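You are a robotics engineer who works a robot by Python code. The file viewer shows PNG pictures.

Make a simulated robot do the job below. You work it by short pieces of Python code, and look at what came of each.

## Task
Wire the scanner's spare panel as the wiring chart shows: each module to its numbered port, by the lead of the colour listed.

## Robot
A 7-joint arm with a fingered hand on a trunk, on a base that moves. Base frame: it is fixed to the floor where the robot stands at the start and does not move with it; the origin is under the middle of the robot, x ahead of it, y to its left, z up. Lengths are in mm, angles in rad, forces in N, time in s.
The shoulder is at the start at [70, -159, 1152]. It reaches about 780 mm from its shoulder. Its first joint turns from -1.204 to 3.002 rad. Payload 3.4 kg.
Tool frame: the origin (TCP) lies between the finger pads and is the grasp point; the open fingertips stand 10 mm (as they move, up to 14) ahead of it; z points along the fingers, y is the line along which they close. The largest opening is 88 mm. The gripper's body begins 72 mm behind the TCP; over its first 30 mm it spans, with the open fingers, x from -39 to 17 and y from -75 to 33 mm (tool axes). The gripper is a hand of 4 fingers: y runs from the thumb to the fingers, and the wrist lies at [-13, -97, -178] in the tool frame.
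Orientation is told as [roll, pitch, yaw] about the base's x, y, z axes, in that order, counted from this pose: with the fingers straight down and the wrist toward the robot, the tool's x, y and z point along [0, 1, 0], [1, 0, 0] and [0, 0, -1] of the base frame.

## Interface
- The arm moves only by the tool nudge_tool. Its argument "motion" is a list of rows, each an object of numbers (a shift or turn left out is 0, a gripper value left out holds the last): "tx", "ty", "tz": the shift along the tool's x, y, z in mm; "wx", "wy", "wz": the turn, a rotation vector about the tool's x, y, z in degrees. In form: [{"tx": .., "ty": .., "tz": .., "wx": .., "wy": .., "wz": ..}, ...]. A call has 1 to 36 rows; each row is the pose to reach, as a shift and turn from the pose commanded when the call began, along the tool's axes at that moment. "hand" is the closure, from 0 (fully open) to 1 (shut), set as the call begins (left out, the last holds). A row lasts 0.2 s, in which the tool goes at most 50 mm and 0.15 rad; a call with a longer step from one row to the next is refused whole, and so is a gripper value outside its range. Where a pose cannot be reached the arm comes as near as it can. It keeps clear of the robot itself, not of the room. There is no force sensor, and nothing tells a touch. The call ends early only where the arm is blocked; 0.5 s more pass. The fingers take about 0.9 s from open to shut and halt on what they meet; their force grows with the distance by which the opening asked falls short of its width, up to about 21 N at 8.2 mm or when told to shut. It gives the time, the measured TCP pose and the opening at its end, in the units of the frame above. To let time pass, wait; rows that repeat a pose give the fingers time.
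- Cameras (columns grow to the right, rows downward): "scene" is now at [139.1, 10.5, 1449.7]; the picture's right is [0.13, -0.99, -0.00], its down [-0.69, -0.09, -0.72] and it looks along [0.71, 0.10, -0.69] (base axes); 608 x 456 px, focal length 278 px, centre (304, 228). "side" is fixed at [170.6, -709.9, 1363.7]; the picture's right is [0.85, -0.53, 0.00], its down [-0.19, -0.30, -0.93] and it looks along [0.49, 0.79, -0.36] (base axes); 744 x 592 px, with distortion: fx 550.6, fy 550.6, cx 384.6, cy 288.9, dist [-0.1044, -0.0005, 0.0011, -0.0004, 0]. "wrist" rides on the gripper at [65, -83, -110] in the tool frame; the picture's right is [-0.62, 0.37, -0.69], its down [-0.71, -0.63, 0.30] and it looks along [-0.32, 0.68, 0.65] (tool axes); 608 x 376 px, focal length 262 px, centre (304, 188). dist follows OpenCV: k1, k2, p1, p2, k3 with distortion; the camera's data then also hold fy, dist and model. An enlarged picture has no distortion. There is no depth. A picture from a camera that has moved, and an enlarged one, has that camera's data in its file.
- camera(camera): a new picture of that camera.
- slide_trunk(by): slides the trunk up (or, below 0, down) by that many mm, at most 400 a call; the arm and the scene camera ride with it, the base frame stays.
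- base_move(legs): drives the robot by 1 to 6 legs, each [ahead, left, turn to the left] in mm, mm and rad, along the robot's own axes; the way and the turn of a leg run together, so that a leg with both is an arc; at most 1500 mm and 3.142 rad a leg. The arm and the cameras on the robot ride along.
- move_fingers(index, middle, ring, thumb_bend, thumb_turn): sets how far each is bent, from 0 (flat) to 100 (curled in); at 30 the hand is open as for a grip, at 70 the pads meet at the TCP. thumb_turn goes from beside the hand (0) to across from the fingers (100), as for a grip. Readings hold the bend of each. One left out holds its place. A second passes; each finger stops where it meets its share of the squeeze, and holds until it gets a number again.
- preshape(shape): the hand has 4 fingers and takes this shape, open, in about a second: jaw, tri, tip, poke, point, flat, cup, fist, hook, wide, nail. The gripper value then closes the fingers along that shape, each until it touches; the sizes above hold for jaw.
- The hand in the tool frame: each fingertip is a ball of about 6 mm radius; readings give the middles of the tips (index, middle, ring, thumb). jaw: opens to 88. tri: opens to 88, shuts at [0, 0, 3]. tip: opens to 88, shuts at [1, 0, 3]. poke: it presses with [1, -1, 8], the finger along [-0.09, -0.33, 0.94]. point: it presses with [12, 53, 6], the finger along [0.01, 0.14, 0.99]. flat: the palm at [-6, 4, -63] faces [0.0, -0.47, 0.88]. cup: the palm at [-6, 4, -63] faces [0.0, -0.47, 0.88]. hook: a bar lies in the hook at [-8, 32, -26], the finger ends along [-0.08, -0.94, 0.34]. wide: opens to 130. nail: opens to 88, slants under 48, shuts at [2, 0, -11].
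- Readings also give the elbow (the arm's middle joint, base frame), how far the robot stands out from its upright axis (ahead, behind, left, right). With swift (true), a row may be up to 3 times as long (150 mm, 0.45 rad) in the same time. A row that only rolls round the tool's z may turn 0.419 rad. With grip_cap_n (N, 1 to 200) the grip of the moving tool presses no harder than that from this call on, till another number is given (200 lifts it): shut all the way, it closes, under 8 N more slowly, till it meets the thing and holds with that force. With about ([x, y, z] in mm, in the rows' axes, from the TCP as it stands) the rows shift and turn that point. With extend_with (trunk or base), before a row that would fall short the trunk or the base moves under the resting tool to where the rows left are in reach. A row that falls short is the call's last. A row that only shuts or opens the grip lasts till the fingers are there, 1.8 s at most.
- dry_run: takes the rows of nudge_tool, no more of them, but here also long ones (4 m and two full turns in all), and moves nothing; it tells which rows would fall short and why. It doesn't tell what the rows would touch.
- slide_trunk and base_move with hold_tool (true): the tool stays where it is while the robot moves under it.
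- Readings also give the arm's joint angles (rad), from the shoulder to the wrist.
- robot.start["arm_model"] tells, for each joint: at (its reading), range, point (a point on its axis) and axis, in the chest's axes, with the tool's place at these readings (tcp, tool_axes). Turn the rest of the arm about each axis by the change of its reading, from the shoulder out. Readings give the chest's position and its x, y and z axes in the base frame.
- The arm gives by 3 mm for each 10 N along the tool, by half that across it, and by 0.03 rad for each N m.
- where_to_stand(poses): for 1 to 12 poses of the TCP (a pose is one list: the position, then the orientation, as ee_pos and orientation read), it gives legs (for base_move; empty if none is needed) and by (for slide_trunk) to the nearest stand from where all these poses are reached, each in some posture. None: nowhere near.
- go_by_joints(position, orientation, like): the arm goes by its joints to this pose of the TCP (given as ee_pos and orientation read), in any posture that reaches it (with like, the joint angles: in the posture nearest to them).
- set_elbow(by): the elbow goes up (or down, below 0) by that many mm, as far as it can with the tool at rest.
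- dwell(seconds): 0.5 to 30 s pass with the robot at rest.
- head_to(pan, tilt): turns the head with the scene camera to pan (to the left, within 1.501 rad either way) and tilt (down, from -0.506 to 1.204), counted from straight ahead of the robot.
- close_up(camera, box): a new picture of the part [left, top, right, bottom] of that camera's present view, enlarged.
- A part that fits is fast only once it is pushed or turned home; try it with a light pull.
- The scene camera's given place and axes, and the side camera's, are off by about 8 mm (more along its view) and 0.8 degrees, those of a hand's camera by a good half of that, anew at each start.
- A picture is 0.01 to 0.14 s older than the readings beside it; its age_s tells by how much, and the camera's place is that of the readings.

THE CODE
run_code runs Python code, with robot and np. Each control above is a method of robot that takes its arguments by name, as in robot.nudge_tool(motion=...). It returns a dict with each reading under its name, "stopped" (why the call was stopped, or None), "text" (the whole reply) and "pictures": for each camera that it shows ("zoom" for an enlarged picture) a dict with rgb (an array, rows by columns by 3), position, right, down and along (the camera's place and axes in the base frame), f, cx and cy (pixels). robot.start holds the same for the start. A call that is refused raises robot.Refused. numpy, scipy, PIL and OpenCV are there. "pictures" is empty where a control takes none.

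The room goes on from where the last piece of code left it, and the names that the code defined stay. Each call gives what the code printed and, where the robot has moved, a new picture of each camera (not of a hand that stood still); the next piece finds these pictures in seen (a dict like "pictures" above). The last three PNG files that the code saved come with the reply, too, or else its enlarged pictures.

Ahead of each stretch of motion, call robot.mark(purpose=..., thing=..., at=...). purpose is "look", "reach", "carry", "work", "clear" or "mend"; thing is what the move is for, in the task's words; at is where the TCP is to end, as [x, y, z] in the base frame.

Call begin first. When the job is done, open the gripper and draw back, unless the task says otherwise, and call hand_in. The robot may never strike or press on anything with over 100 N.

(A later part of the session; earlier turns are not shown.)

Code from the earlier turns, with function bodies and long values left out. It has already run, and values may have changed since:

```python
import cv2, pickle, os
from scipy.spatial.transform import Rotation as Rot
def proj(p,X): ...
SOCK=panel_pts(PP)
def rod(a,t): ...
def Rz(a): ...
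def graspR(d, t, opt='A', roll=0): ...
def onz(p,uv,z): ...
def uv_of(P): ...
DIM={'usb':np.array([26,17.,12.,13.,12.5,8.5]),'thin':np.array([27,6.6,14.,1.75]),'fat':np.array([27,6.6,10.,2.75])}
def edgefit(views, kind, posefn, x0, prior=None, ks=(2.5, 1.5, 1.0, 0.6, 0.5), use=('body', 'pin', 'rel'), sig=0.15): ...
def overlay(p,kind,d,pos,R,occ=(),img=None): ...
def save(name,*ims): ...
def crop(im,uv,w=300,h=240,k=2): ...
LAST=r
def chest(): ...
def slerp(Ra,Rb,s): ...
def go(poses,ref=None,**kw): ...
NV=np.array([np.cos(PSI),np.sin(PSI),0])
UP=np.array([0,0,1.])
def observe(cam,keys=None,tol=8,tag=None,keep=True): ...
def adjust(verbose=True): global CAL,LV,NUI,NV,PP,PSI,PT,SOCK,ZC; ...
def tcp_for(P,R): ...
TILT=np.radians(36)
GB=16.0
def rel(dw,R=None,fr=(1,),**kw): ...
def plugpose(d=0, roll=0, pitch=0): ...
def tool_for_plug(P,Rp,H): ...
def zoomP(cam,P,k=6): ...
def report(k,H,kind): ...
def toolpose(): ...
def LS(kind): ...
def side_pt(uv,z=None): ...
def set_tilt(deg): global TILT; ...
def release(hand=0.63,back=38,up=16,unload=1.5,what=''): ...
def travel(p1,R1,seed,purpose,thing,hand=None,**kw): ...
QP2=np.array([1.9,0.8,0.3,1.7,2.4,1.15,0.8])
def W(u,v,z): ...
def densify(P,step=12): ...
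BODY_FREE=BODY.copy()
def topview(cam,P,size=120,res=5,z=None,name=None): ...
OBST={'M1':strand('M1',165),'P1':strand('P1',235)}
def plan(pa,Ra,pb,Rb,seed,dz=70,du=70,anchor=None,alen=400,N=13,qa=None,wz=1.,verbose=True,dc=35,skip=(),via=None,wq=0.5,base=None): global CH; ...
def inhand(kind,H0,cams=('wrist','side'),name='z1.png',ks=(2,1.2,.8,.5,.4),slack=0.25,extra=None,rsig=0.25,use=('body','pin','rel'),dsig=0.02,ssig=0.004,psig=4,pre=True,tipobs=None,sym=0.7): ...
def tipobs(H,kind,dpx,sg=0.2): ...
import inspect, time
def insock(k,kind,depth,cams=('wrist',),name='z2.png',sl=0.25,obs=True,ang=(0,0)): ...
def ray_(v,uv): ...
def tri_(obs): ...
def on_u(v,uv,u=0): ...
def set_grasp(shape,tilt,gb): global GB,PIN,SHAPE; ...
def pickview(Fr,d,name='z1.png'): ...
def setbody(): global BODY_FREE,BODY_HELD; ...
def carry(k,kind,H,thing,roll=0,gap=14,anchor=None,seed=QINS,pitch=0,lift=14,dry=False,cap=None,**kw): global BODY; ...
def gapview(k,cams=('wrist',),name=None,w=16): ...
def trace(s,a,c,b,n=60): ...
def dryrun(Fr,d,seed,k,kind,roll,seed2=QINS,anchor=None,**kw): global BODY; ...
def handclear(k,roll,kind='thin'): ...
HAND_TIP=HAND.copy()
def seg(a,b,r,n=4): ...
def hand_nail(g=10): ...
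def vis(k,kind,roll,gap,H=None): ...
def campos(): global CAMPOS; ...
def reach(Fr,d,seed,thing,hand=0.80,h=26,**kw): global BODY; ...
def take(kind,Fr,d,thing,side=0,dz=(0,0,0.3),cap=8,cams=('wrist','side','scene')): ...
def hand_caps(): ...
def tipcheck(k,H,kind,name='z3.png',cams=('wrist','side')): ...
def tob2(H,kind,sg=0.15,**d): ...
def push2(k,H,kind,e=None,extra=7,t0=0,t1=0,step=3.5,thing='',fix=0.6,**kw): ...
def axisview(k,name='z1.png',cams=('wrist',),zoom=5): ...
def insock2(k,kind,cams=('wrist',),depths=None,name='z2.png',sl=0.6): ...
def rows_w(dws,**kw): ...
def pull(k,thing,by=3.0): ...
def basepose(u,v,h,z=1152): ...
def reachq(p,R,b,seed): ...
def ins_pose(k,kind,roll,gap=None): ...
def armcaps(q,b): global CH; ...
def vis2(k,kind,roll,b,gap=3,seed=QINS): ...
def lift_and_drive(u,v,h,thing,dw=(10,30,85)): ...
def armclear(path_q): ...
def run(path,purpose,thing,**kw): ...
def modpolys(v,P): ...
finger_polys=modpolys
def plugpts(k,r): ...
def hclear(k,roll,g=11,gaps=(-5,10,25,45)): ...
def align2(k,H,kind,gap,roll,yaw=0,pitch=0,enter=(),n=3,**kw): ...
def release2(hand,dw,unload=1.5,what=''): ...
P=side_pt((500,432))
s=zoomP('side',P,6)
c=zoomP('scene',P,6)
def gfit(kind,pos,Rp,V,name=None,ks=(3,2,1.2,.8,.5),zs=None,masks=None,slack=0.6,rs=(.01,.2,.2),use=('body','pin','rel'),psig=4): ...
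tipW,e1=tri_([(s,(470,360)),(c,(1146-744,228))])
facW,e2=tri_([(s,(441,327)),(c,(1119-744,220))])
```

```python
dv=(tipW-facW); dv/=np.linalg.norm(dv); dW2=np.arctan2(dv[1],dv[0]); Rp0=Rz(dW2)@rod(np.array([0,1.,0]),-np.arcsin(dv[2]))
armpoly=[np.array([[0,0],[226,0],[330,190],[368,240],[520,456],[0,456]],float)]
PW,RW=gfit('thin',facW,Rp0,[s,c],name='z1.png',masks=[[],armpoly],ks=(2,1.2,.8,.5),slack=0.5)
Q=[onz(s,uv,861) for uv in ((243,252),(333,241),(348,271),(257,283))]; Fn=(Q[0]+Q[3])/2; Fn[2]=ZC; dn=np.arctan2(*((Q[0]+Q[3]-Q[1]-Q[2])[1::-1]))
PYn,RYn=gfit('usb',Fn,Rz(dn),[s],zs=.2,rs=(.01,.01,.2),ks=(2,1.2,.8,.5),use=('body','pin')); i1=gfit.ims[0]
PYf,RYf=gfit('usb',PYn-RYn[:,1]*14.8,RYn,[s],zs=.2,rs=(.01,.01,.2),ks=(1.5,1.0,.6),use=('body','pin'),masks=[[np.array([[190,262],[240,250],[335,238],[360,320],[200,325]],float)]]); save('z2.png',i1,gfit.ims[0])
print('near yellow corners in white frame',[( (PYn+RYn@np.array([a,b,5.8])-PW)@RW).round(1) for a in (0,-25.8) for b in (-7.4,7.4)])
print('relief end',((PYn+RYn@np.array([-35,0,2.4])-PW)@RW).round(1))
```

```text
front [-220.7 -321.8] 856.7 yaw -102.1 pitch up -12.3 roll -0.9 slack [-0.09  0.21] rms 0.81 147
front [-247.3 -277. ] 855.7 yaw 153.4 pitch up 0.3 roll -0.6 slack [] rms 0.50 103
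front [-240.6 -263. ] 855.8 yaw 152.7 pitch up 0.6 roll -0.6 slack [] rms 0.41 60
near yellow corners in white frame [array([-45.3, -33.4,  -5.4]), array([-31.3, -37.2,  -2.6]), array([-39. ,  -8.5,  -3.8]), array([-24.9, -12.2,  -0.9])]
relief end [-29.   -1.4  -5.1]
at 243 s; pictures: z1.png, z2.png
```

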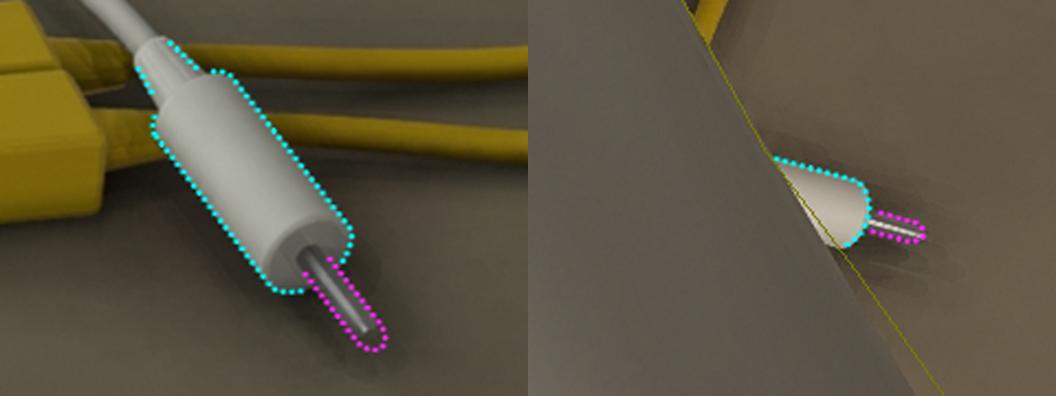

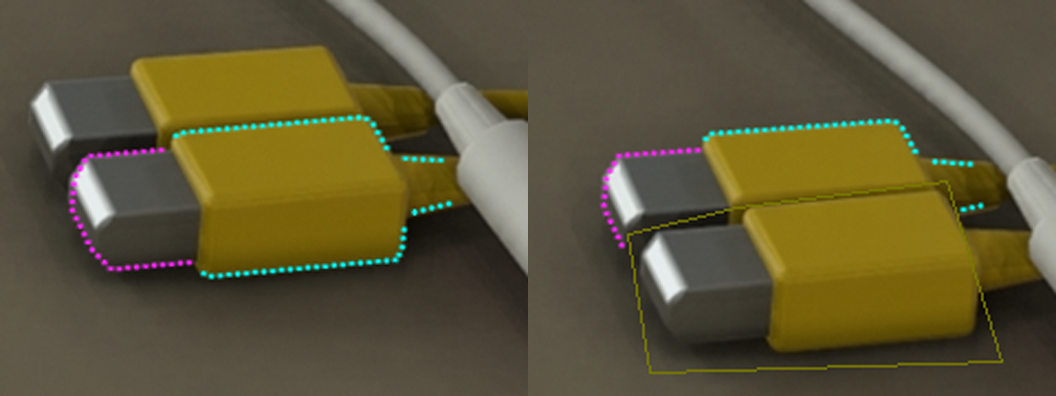

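```python
set_grasp('nail',33,16); setbody()
OBST['plugs']=np.r_[OBST['plugs'],plugpts('P2',6)]
OBST['P2']=densify([SOCK['P2'],SOCK['P2']-NV*40,W(-80,150,890),W(-112,110,875),W(-130,40,853)])
for roll in (0,10,20,30): print(roll,hclear('M3',roll),vis2('M3','thin',roll,chest()),vis2('M3','thin',roll,chest(),gap=15))
def pick_pose2(P,Rp,h):
    Rp=Rz(np.arctan2(Rp[1,0],Rp[0,0]))@rod(np.array([0,1.,0]),-np.arcsin(Rp[2,0])); R=Rp@graspR(0,TILT,'B'); G=P-GB*Rp[:,0]+Rp[:,2]*min(h,3)+UP*max(h-3,0); return tcp_for(G,R),R
BODY=BODY_FREE; p1,R1=pick_pose2(PW,RW,26)
if travel(p1,R1,QP2,'reach','white lead, second plug',hand=0.80,verbose=1,via=[(0.2,W(-130,130,965),0.2)]):
    armclear(plan.em)
    V=[zoomP(c_,PW-10*RW[:,0],6 if c_!='wrist' else 4) for c_ in ('side','scene','wrist')]
    PW,RW=gfit('thin',PW,RW,V,name='z1.png',masks=[finger_polys(v,PW) for v in V],ks=(2.5,1.5,1,.6,.5),slack=0.7)
```

```text
0 {} 0.55/1.5 s-1 c-10 0.54/1.5 s-1 c-10
10 {} 0.59/1.6 s-3 c-21 0.58/1.6 s-3 c-20
20 {} 0.62/1.6 s-1 c-18 0.61/1.6 s0 c-17
30 {} 0.65/1.7 s2 c-24 0.64/1.7 s2 c-26
rows 17 cost 7.5 q end [ 2.46  0.88 -0.46  1.56  2.43  1.3   0.36] emulated [ 2.46  0.89 -0.45  1.56  2.43  1.3   0.36] min margin 0.28 min clear z 29 u 51 lead 7
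   0 [-59. 161.] 917.0 dir [ 1.   -0.    0.06] clear z 58 u 51 lead 19 
   2 [-104.  112.] 936.0 dir [ 0.99 -0.14  0.06] clear z 79 u 87 lead 56 
   4 [-134.   34.] 947.0 dir [ 0.93 -0.36  0.01] clear z 93 u 96 lead 93 
   6 [-157.  -47.] 953.0 dir [ 0.82 -0.57 -0.02] clear z 101 u 97 lead 126 
   8 [-179. -128.] 957.0 dir [ 0.64 -0.77 -0.05] clear z 107 u 98 lead 121 
   10 [-200. -205.] 957.0 dir [ 0.41 -0.91 -0.07] clear z 108 u 102 lead 99 
   12 [-218. -271.] 943.0 dir [ 0.16 -0.98 -0.1 ] clear z 96 u 92 lead 75 
   14 [-220. -305.] 898.0 dir [-0.07 -0.98 -0.17] clear z 52 u 67 lead 29 
   16 [-218. -309.] 875.0 dir [-0.14 -0.97 -0.21] clear z 29 u 58 lead 7 
t 248.0 pos [712.7, -223.1, 876.8] ori [0.362, -0.002, 2.995] gap 19.2 q [2.464, 0.89, -0.44, 1.562, 2.414, 1.318, 0.38] elbow [629.2, -140.3, 1264.8] chest [282.2, 102.8, 1151.9] tips [1.4, 15.3, -10.0] [1.7, -16.1, -11.1]  ["joints allow a turn about the tool's z of: [1.222, -3.665]"]
   err [2.63 1.49 1.67] [-0.05  0.12  0.08]
arm clear of leads [ 41. 114. 178. 185.  99.  13.] min 7 of panel min 60
front [-220.9 -321.7] 857.1 yaw -104.9 pitch up -8.7 roll -1.4 slack [-0.    0.    0.15  0.54] rms 0.57 168
at 248 s; pictures: scene, wrist, side, z1.png
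```

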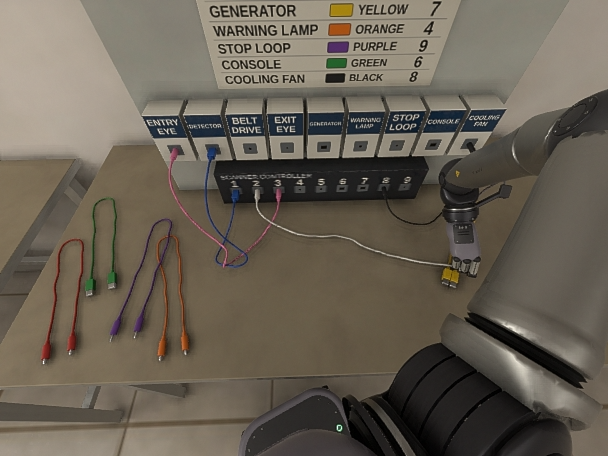

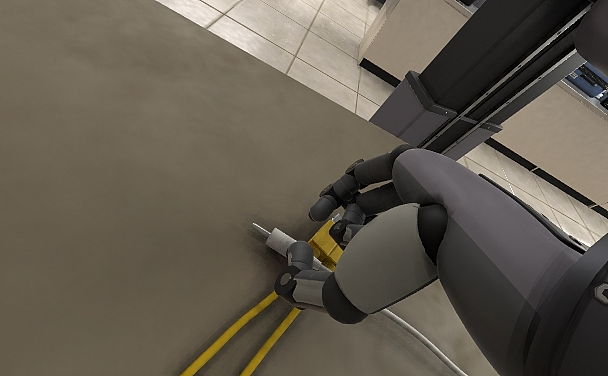

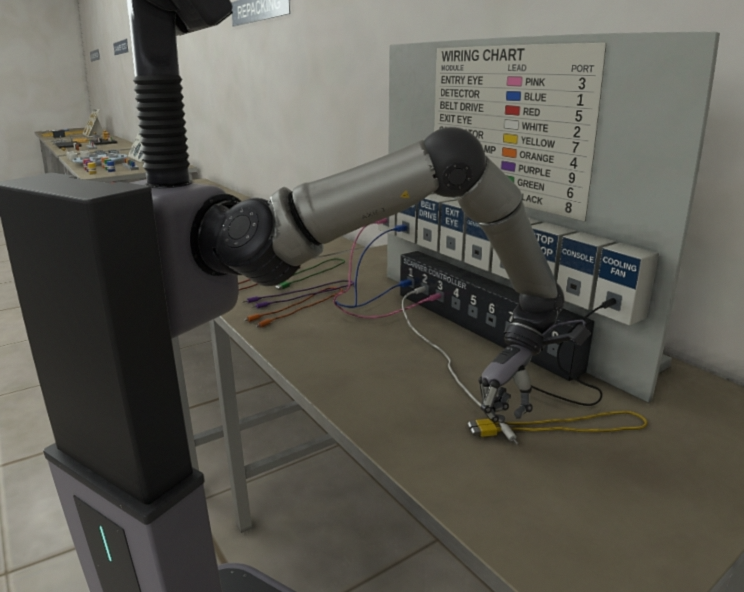

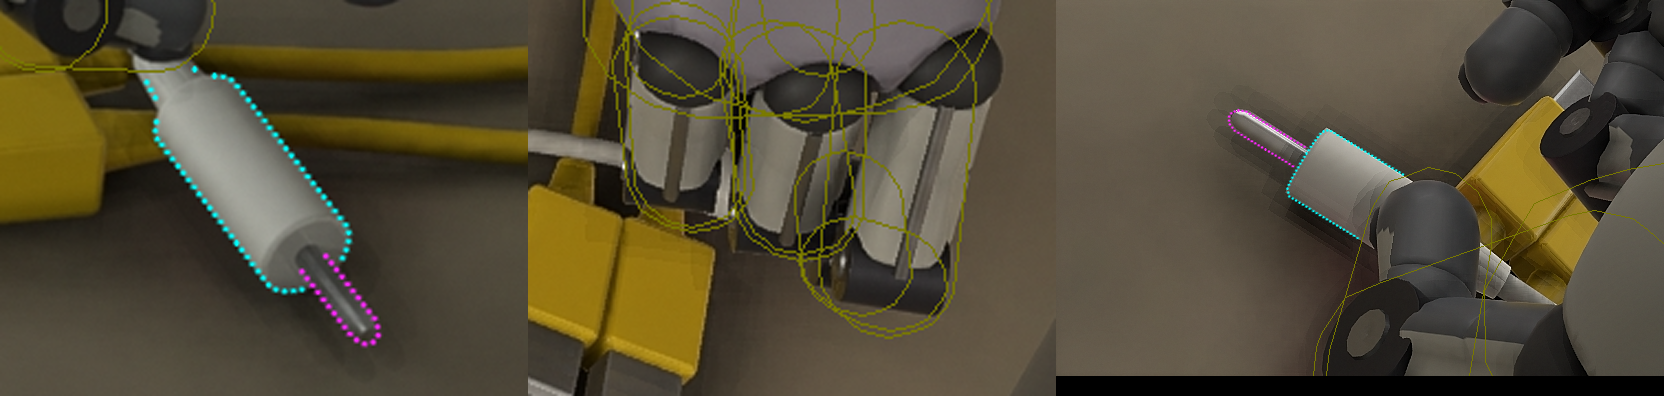

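```python
from scipy.spatial import cKDTree
def near(p,R,q=None,g=16):
    Hd=hand_nail(g) if SHAPE=='nail' else HAND_TIP; X=p+Hd[:,:3]@R.T; out={}
    for n,O in OBST.items():
        d=cKDTree(O).query(X)[0]-Hd[:,3]-2.5; i=d.argmin()
        if d[i]<30: out[n]=(int(d[i].round()),tuple(int(x) for x in Hd[i]))
    q=reachq(p,R,chest(),LAST['joint angles'] if q is None else q)[1]; P=armcaps(q,chest()); S_=np.array(seg(P[3],P[5],45,8)+seg(P[5],P[6],48,2))
    out['arm']=int((cKDTree(np.concatenate(list(OBST.values()))).query(S_[:,:3])[0]-S_[:,3]).min()); return out
print(near(*toolpose()))
for t_ in (33,36,39):
    set_tilt(t_); print(t_,near(*pick_pose2(PW,RW,1)))
set_tilt(33)
s=zoomP('side',W(-110,-290,960),5); save('z1.png',np.clip(s['rgb']*1.4,0,255).astype(np.uint8))
```

```text
{'black': (8, (-13, -62, -130, 45)), 'arm': 8}
33 {'black': (3, (-13, -62, -130, 45)), 'arm': 1}
36 {'black': (7, (-13, -62, -130, 45)), 'arm': 5}
39 {'black': (7, (45, -85, -128, 10)), 'arm': 9}
at 248 s; pictures: z1.png
```

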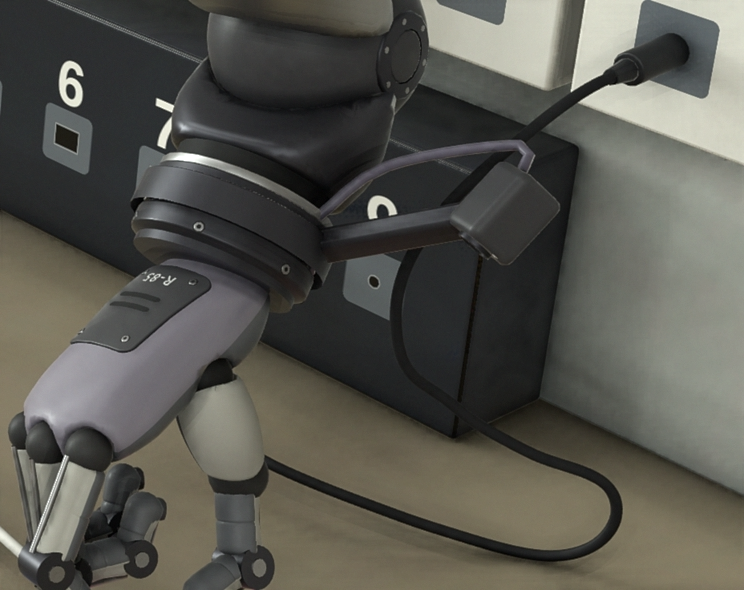

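```python
set_grasp('nail',35,16); setbody()
def descend2(P,Rp,thing,h=1.2,side=0,**kw):
    p1,Rg=pick_pose2(P,Rp,h); p1=p1+side*Rg[:,1]; p0,R0=toolpose(); dz=p0[2]-p1[2]
    S=(.4,.75,.94,1) if dz<35 else (.15,.42,.68,.86,.96,1)
    path=[(p0+(p1-p0)*np.array([min(1,s*1.5),min(1,s*1.5),s]),slerp(R0,Rg,min(1,s*1.5))) for s in S]
    robot.mark(purpose='reach',thing=thing,at=p1.tolist()); go(path,ref=(p0,R0),**kw); print('   cam err',(toolpose()[0]-p1).round(2))
def pickview2(P,Rp,name='z1.png'):
    G=P-GB*Rp[:,0]; s=zoomP('side',G,6); c=zoomP('scene',G,6); w=zoomP('wrist',G,4)
    g=lambda im:np.clip(im.astype(float)*1.5,0,255).astype(np.uint8)
    save(name,g(crop(s['rgb'],proj(s,G),300,188,2)),g(crop(c['rgb'],proj(c,G),240,150,2.5)),g(w['rgb']))
    p,R=toolpose(); tp=np.array(LAST['fingertips']); a,b=((p+R@tp[0]-P)@Rp),((p+R@tp[3]-P)@Rp); print('index,thumb in plug',a.round(1),b.round(1)); return (a+b)/2
descend2(PW,RW,'white lead, second plug',h=0.8)
m_=pickview2(PW,RW)
```

```text
t 249.1 pos [712.8, -223.2, 852.1] ori [0.455, 0.004, 2.952] gap 19.2 q [2.292, 0.892, -0.339, 1.503, 2.414, 1.297, 0.483] elbow [648.8, -135.3, 1242.7] chest [281.7, 103.3, 1152.1] tips [1.4, 15.3, -10.0] [1.7, -16.1, -11.1]  ["joints allow a turn about the tool's z of: [1.571, -4.014]"]
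   err [2.38 1.79 2.43] [ 0.22 -0.28  0.45]
   cam err [1.12 1.98 2.15]
index,thumb in plug [-18.  -14.7   1.3] [-18.6  16.7   3.1]
at 249 s; pictures: scene, wrist, side, z1.png
```

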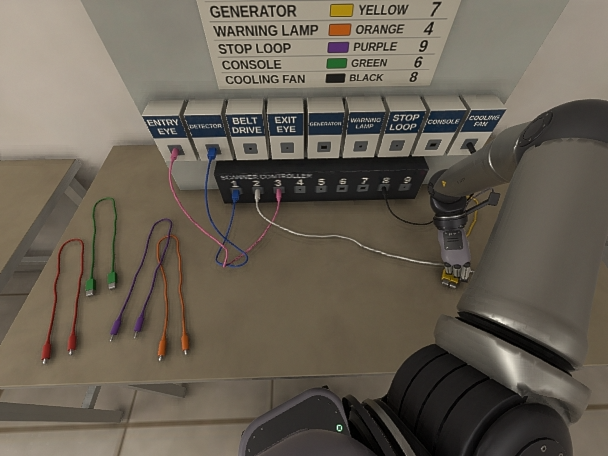

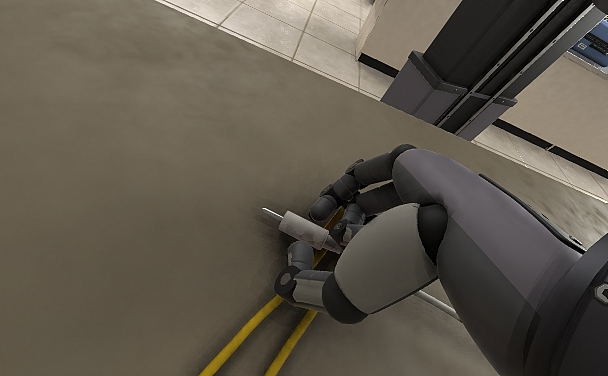

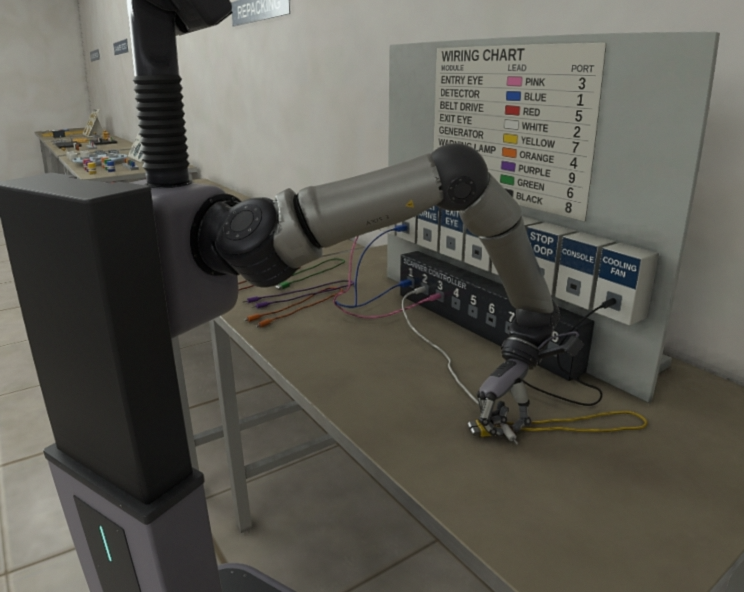

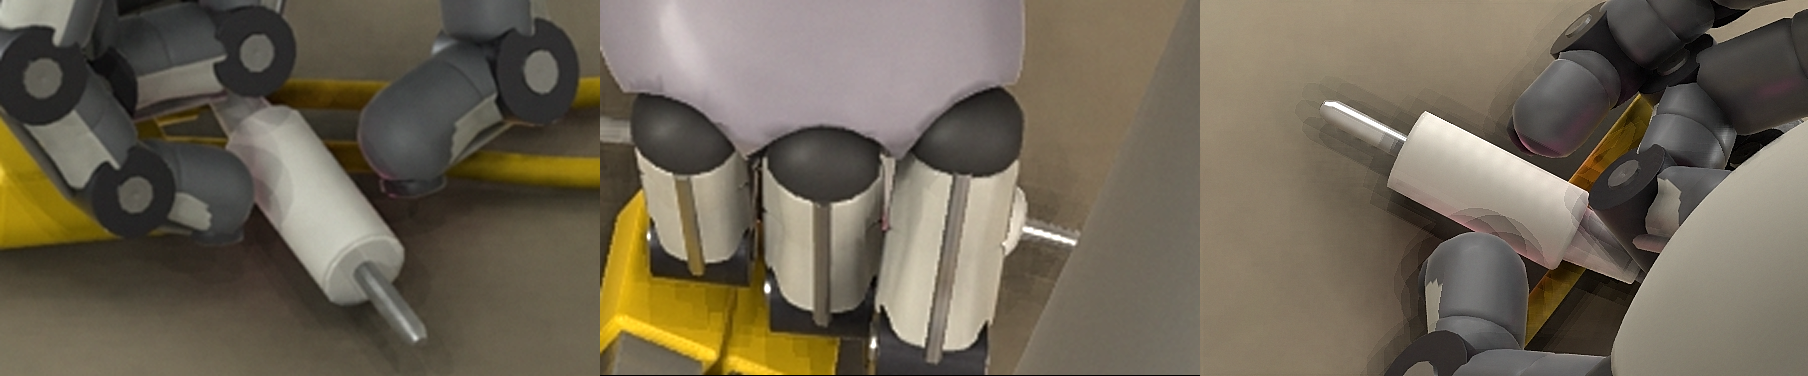

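```python
V=[zoomP(c_,PW-10*RW[:,0],6 if c_!='wrist' else 4) for c_ in ('side','wrist')]
PW,RW=gfit('thin',PW,RW,V,name='z1.png',masks=[finger_polys(v,PW) for v in V],ks=(2.5,1.5,1,.6,.5),slack=0.7)
p,R=toolpose(); tp=np.array(LAST['fingertips']); m_=(p+R@(tp[0]+tp[3])/2-PW)@RW; print(m_)
dw=RW@np.clip(np.array([-16,0.3,0.6])-m_,-2.5,2.5); print(dw)
robot.mark(purpose='reach',thing='white lead, second plug',at=(p+dw).tolist())
rel(dw,fr=(1,))
rel([0,0,0],fr=(1,),hand=1.0,grip_cap_n=10)
p,R=toolpose(); H=(R.T@(PW-p),R.T@RW); H=(H[0]*[1,0,1]+[0,-2,0],H[1]); H=inhand('thin',H,cams=('wrist','side'),slack=0.6,name='z3.png')
```

```text
front [-220.1 -321. ] 856.2 yaw -105.0 pitch up -8.7 roll -1.4 slack [0.43 0.29] rms 0.66 179
[-17.499   0.378   3.205]
[-0.354 -1.055 -2.695]
t 249.8 pos [711.9, -223.7, 851.7] ori [0.446, -0.004, 2.949] gap 19.2 q [2.278, 0.881, -0.346, 1.494, 2.442, 1.295, 0.457] elbow [652.6, -127.9, 1241.3] chest [280.9, 105.2, 1151.7] tips [1.4, 15.3, -10.0] [1.7, -16.1, -11.1]  ["joints allow a turn about the tool's z of: [1.571, -4.014]"]
t 251.4 pos [710.4, -223.2, 851.5] ori [0.446, -0.006, 2.951] gap 6.2 q [2.278, 0.881, -0.347, 1.497, 2.44, 1.292, 0.457] elbow [652.6, -127.9, 1241.3] chest [280.4, 105.2, 1151.6] tips [4.1, 7.0, -10.0] [1.9, -11.7, -12.6]  ["joints allow a turn about the tool's z of: [1.571, -4.014]"]
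inhand [14.64 -3.01 -0.09] roll,pitch,yaw [-1.1 -5.3  2.6] index,thumb in plug [-14.5  -9.4   3.2] [-16.8   9.4   4.7] slack [ 0.66 -0.29] sd [0.16 0.23 0.31] [0.6 0.2 0.1] rms 0.59 170 dims [26.08  5.93 13.84  1.71]
at 252 s; pictures: scene, wrist, side, z1.png, z3.png
```

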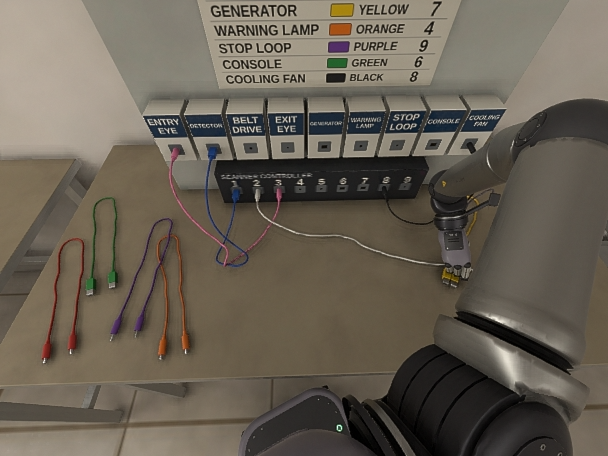

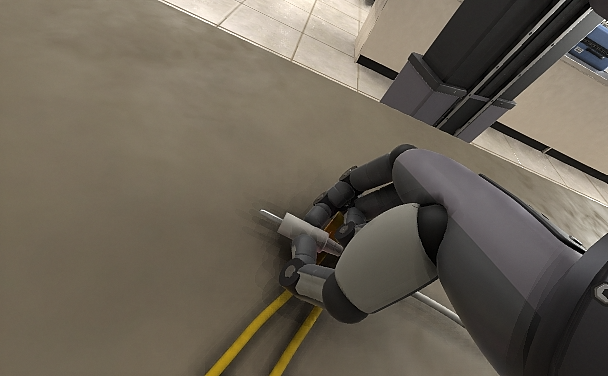

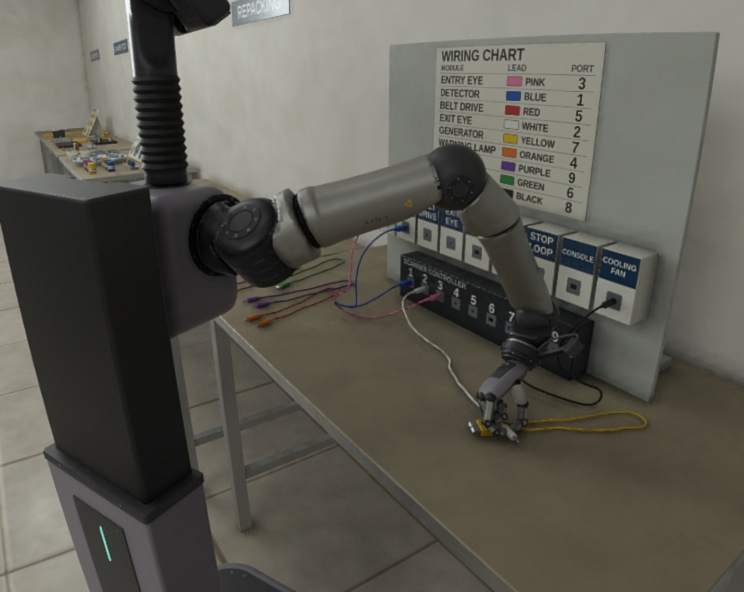

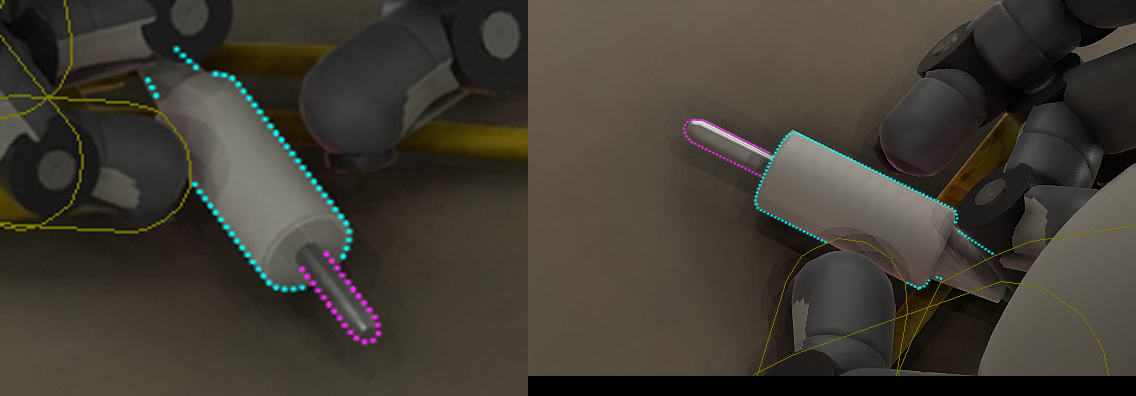

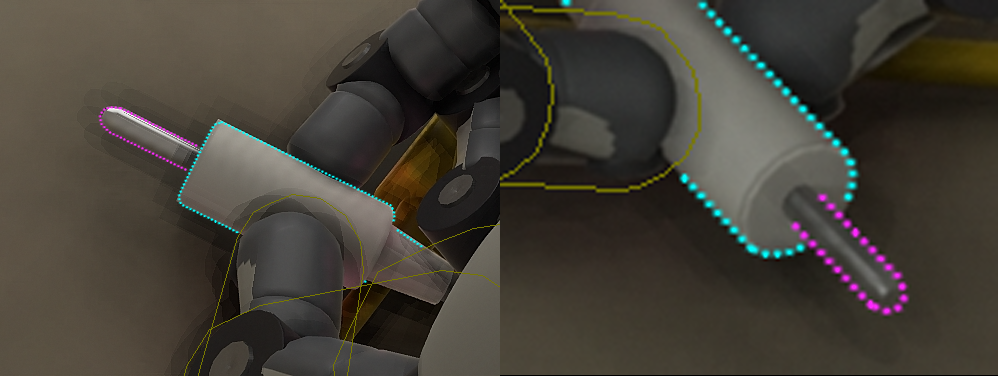

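```python
del OBST['P2']
if carry('M3','thin',H,'white lead, plug to EXIT EYE',roll=32,gap=16,anchor='P2',alen=420,lift=16,verbose=1):
    armclear(plan.em)
    g=observe('wrist',tol=5)
    if g: adjust(False)
    H=inhand('thin',H,cams=('wrist',),ks=(3,2,1.2,.8,.5,.4)); report('M3',H,'thin'); tipcheck('M3',H,'thin')
```

```text
rows 17 cost 6.6 q end [ 2.57  0.4   0.3   1.82  2.    0.87 -0.03] emulated [ 2.57  0.4   0.3   1.82  2.    0.87 -0.03] min margin 0.29 min clear z 20 u 12 lead 12
   0 [-220. -309.] 872.0 dir [-0.15 -0.97 -0.16] clear z 20 u 57 lead 12 cable 505
   2 [-220. -301.] 913.0 dir [ 0.06 -0.99 -0.12] clear z 62 u 82 lead 44 cable 497
   4 [-204. -254.] 954.0 dir [ 0.32 -0.94 -0.09] clear z 104 u 100 lead 79 cable 451
   6 [-183. -186.] 969.0 dir [ 0.56 -0.82 -0.08] clear z 119 u 92 lead 106 cable 383
   8 [-162. -113.] 979.0 dir [ 0.76 -0.64 -0.08] clear z 129 u 89 lead 131 cable 311
   10 [-141.  -41.] 990.0 dir [ 0.9  -0.42 -0.08] clear z 138 u 88 lead 166 cable 244
   12 [-114.   26.] 1007.0 dir [ 0.98 -0.17 -0.08] clear z 151 u 78 lead 151 cable 188
   14 [-67.  71.] 1020.0 dir [ 0.99  0.01 -0.1 ] clear z 160 u 36 lead 130 cable 153
   16 [-43.  82.] 1024.0 dir [ 0.99  0.07 -0.1 ] clear z 161 u 12 lead 122 cable 148
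t 256.2 pos [866.5, 178.6, 1016.1] ori [0.499, 0.565, -1.563] gap 5.2 q [2.548, 0.389, 0.309, 1.81, 1.977, 0.871, 0.0] elbow [610.8, -9.0, 1353.5] chest [282.1, 104.3, 1149.4] tips [3.0, 6.5, -10.2] [2.9, -11.5, -10.5]  ["joints allow a turn about the tool's z of: [4.014, -5.411]"]
   err [ 5.85  1.67 -7.53] [-0.58 -0.51 -0.28]
arm clear of leads [ 11.  90. 180. 218. 181. 165.] min 11 of panel min 58
wrist256.2 saw ['M2', 'M3', 'M4']
inhand [15.31 -3.16  0.24] roll,pitch,yaw [-1.  -8.5  1.4] index,thumb in plug [-15.9  -9.3   3.7] [-15.7   8.7   4.2] slack [] sd [0.28 0.41 0.54] [0.6 1.1 0.8] rms 0.38 93 dims [26.07  5.91 13.83  1.72]
tip from socket (in,left,up) [-11.52  -0.78  -7.99] face [-25.34  -0.07  -8.61] yaw left -2.9 pitch up 2.6 roll 31.4
at 256 s; pictures: scene, wrist, side, z1.png, z3.png
```

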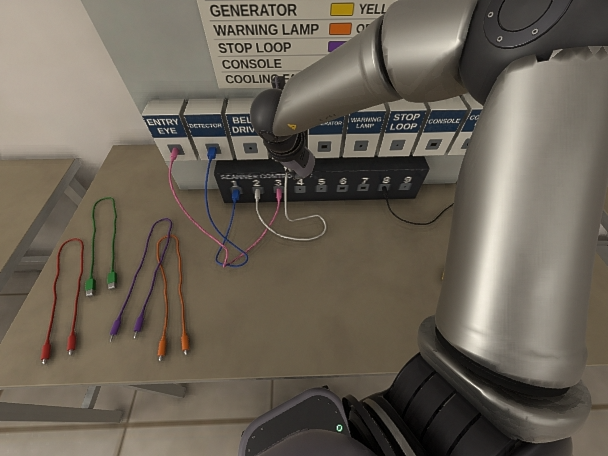

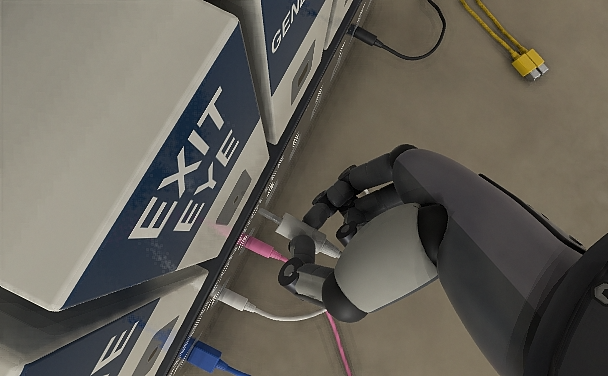

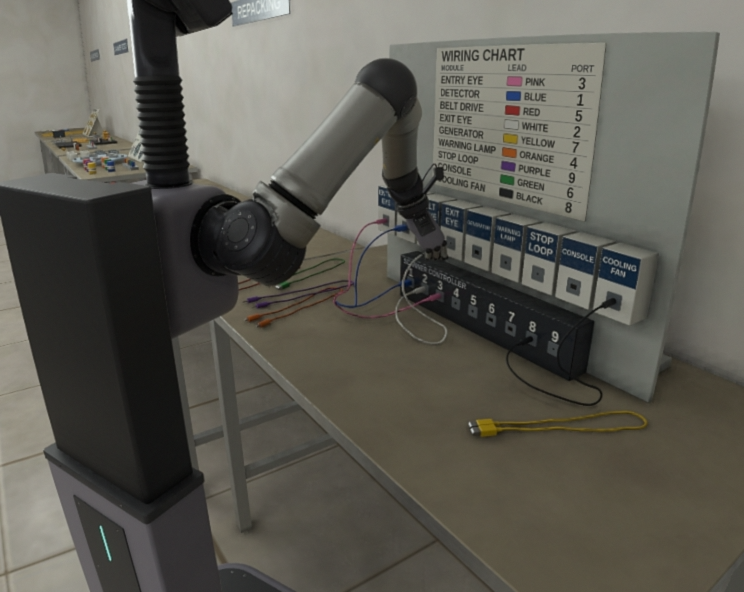

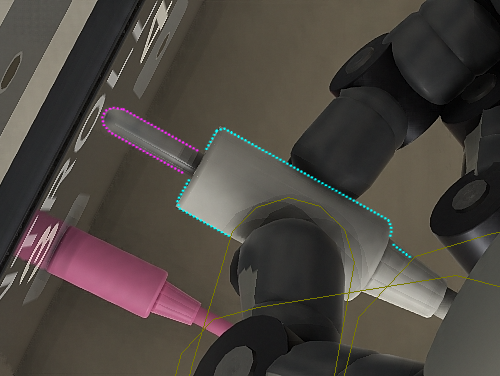

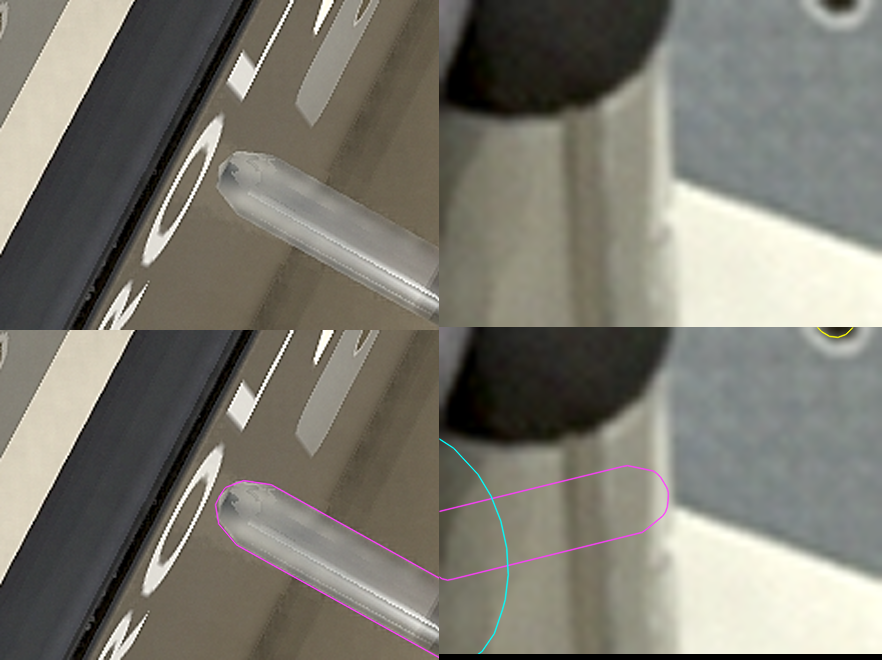

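```python
def vis3(k,kind,H,roll,gap=2.5):
    Rp=plugpose(0,np.radians(roll)); tip=SOCK[k]-NV*gap; p2,R2=tool_for_plug(tip-Rp[:,0]*LS(kind),Rp,H)
    m,q=reachq(p2,R2,chest(),LAST['joint angles']); P=armcaps(q,chest())
    Hd=np.array(sum([seg(a,b,r_-1.2,6) for a,b,r_ in hand_caps()],[])+[list(x) for x in HAND_TIP[16:]])
    S_=np.r_[np.c_[p2+Hd[:,:3]@R2.T,Hd[:,3]],np.array(seg(P[1],P[3],55,8)+seg(P[3],P[5],45,8)+seg(P[5],p2+R2@np.array([-13,-97,-178]),45,3))]; out=[]
    for o in (CAMPOS['side'],CAMPOS['scene']):
        d=(o-tip)/np.linalg.norm(o-tip); s=np.maximum((S_[:,:3]-tip)@d,0); out.append(float((np.linalg.norm(S_[:,:3]-tip-s[:,None]*d,axis=1)-S_[:,3]).min().round(1)))
    return out,round(float(m),2)
campos()
for roll in (-20,-10,0,10,20,30,40,50,60,70,80,90): print(roll,vis3('M3','thin',H,roll))
```

```text
-20 ([4.0, -13.9], 0.38)
-10 ([2.1, -22.8], 0.45)
0 ([0.1, -21.8], 0.52)
10 ([-4.6, -19.0], 0.58)
20 ([-4.0, -14.1], 0.63)
30 ([-4.0, -12.3], 0.69)
40 ([-5.2, -8.0], 0.73)
50 ([-9.0, -4.7], 0.68)
60 ([-10.4, -5.7], 0.65)
70 ([-22.8, -5.4], 0.62)
80 ([-34.7, -4.6], 0.61)
90 ([-36.2, -0.6], 0.61)
at 256 s; pictures: none, as the robot has not moved
```

```python
robot.mark(purpose='carry',thing='white lead, plug to EXIT EYE',at=(toolpose()[0]+NV*9+UP*8).tolist())
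align2('M3',H,'thin',gap=2.4,roll=31.4,yaw=-0.5,pitch=0.5)
def relook(k,kind,H,cams=('wrist',),**kw):
    g=observe('wrist',tol=5)
    if g: adjust(False)
    H=inhand(kind,H,cams=cams,pre=False,ks=(2,1.2,.7,.5,.4),**kw); relook.e=report(k,H,kind); tipcheck(k,H,kind); return H
H=relook('M3','thin',H)
```

```text
t 257.2 pos [874.3, 179.2, 1024.7] ori [0.456, 0.565, -1.544] gap 5.2 q [2.536, 0.431, 0.335, 1.745, 2.019, 0.918, -0.131] elbow [617.2, -20.8, 1344.7] chest [282.2, 104.3, 1149.4] tips [3.0, 6.5, -10.2] [2.9, -11.5, -10.5]  ["joints allow a turn about the tool's z of: [4.014, -6.109]"]
   err [1.09 2.07 0.96] [ 0.1   0.02 -0.09]
wrist257.2 saw ['M2', 'M3', 'M4']
inhand [15.31 -3.09  0.31] roll,pitch,yaw [-1.  -8.2  1.1] index,thumb in plug [-15.9  -9.3   3.7] [-15.8   8.7   4.2] slack [] sd [0.24 0.41 0.56] [0.6 1.5 1. ] rms 0.44 87 dims [26.07  5.91 13.83  1.72]
tip from socket (in,left,up) [-2.51 -0.42 -0.72] face [-16.36  -0.26  -0.72] yaw left -0.7 pitch up 0.0 roll 31.4
at 257 s; pictures: scene, wrist, side, z1.png, z3.png
```

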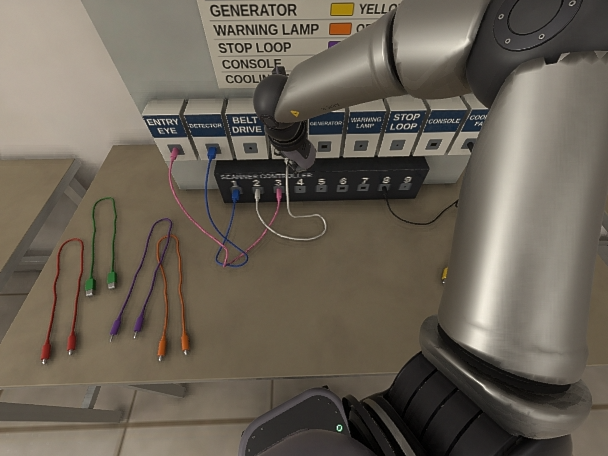

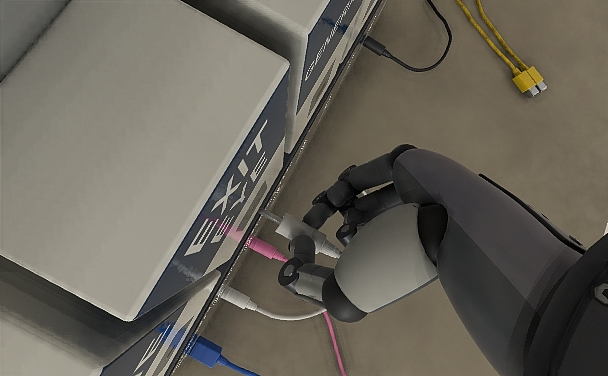

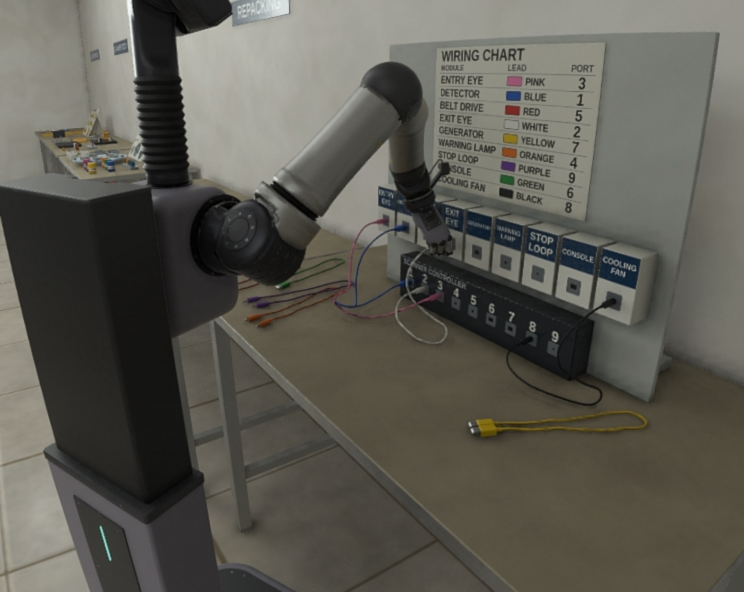

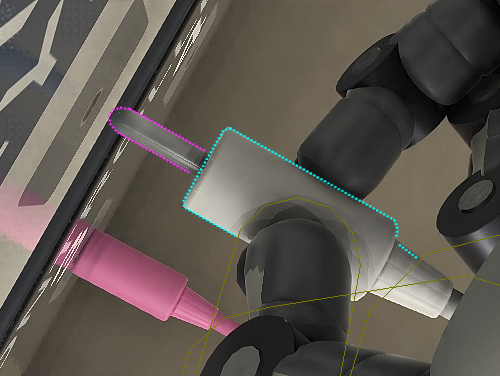

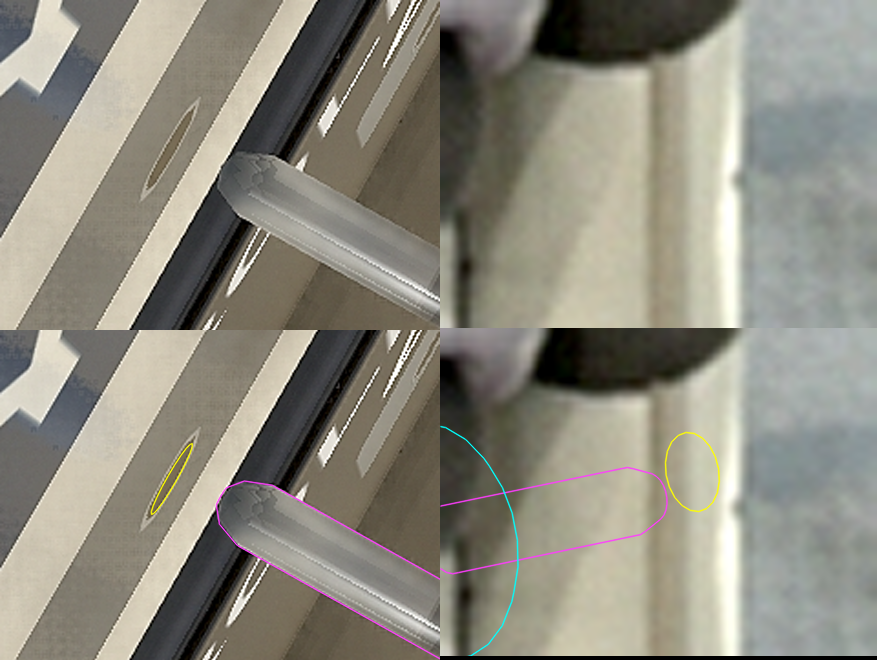

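```python
src=inspect.getsource(tipcheck).replace("        q=proj(v,holepoly(k,grow=0.0));","        X=pos+parts(kind,DIM[kind])['pin']@Rp.T; X=X-2*((X-SOCK[k])@NV)[:,None]*NV; q=proj(v,X); q=q[ConvexHull(q).vertices]; cv2.polylines(im2,[((q-[l,t_])*kk*8).astype(np.int32)],True,(255,120,0),1,cv2.LINE_AA,3)\n        q=proj(v,holepoly(k,grow=0.0));")
exec(src)
push2('M3',H,'thin',e=[-2.5,-0.65,-0.8],extra=11,t0=0,t1=0,thing='white lead, plug into EXIT EYE',grip_cap_n=200)
axisview('M3',name='z1.png',cams=('wrist','side'))
Hs=insock('M3','thin',13.5,obs=False,sl=0.5,name='z2.png')
```

```text
t 260.0 pos [893.7, 181.1, 1024.6] ori [0.446, 0.562, -1.538] gap 4.4 q [2.466, 0.44, 0.361, 1.627, 2.042, 0.949, -0.215] elbow [629.1, -14.4, 1335.8] chest [278.0, 105.4, 1150.3] tips [2.6, 8.2, -10.2] [-0.9, -11.1, -12.1]  ["joints allow a turn about the tool's z of: [4.189, -6.283]"]
   lag (in,left,up) [ 6.03 -0.18 -0.58] camera u 23.1
insock M3 depth 15.31 gap -1.46 pitch up,yaw left [-0.6  1.2] slack [-0.12  0.22] rms 0.39 22 index,thumb in plug [-13.  -10.5  -2.2] [-16.3   5.9   8.2]
at 260 s; pictures: scene, wrist, side, z1.png, z2.png
```

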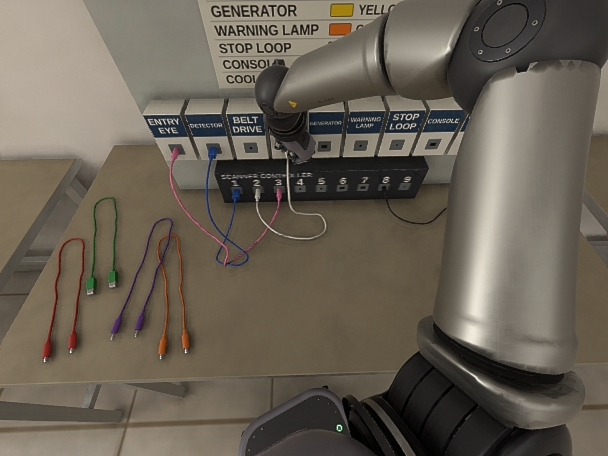

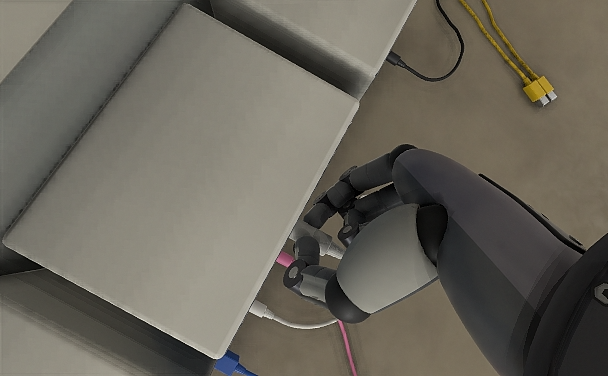

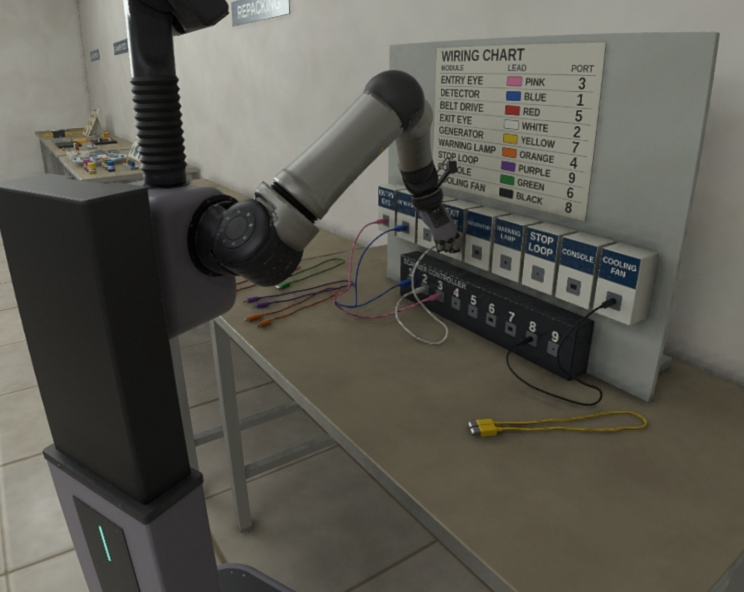

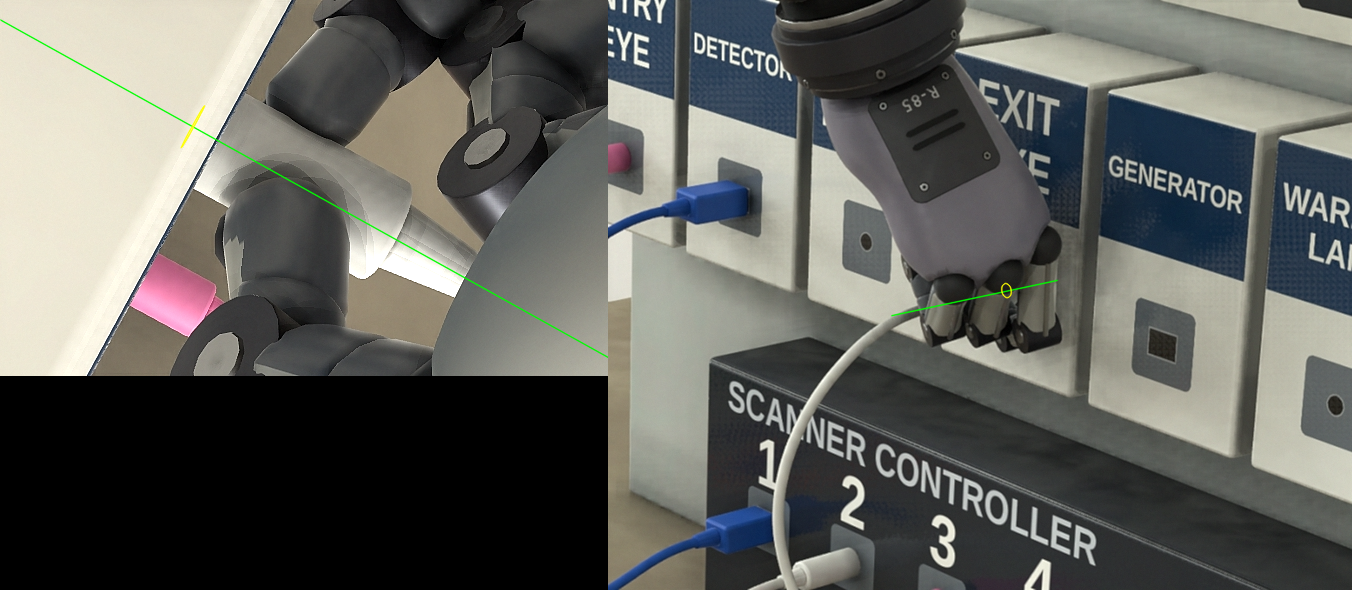

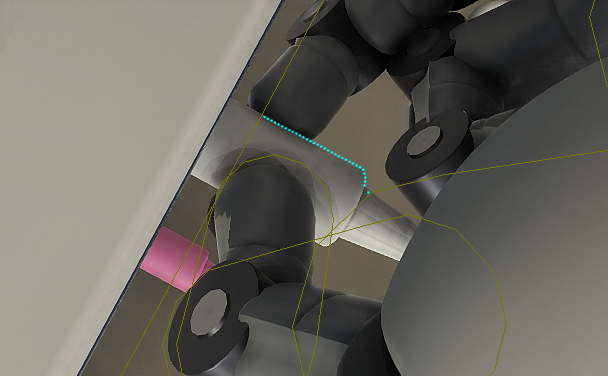

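```python
pull('M3','white lead, light pull at EXIT EYE',by=4.0)
Hs=insock('M3','thin',13.5,obs=False,sl=0.5,name='z1.png')
if insock.x[0]>12.3:
    release(hand=0.74,back=42,up=22,unload=1.2,what='white lead, plug in EXIT EYE')
    axisview('M3',name='z2.png',cams=('wrist',))
    s=zoomP('side',W(-90,90,930),4); c=zoomP('scene',W(-90,90,930),3); save('z3.png',s['rgb'],c['rgb'])
```

```text
t 262.1 pos [891.5, 180.3, 1025.3] ori [0.452, 0.565, -1.535] gap 4.1 q [2.491, 0.44, 0.358, 1.662, 2.033, 0.944, -0.192] elbow [626.7, -19.5, 1337.6] chest [283.7, 104.6, 1151.3] tips [2.6, 8.2, -10.2] [2.5, -11.2, -10.8]  ["joints allow a turn about the tool's z of: [4.014, -6.283]"]
went [-3.55  0.69  0.18] lag [-0.4 -0.7 -0.4] camera u 19.4
insock M3 depth 14.35 gap -0.50 pitch up,yaw left [-0.7 -1.1] slack [-0.19  0.32] rms 0.48 34 index,thumb in plug [-15.2 -10.4  -2.1] [-15.5   5.7   8.7]
t 263.7 pos [850.9, 164.8, 1044.9] ori [0.454, 0.565, -1.535] gap 22.8 q [2.653, 0.478, 0.326, 1.861, 2.009, 0.956, -0.115] elbow [600.5, -44.0, 1364.1] chest [282.5, 104.7, 1150.7] tips [1.0, 17.4, -9.8] [2.1, -17.8, -10.8]  ["joints allow a turn about the tool's z of: [4.014, -6.109]"]
   err [1.4  0.13 1.58] [ 0.11 -0.19  0.04]
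at 264 s; pictures: scene, wrist, side, z1.png, z2.png, z3.png
```

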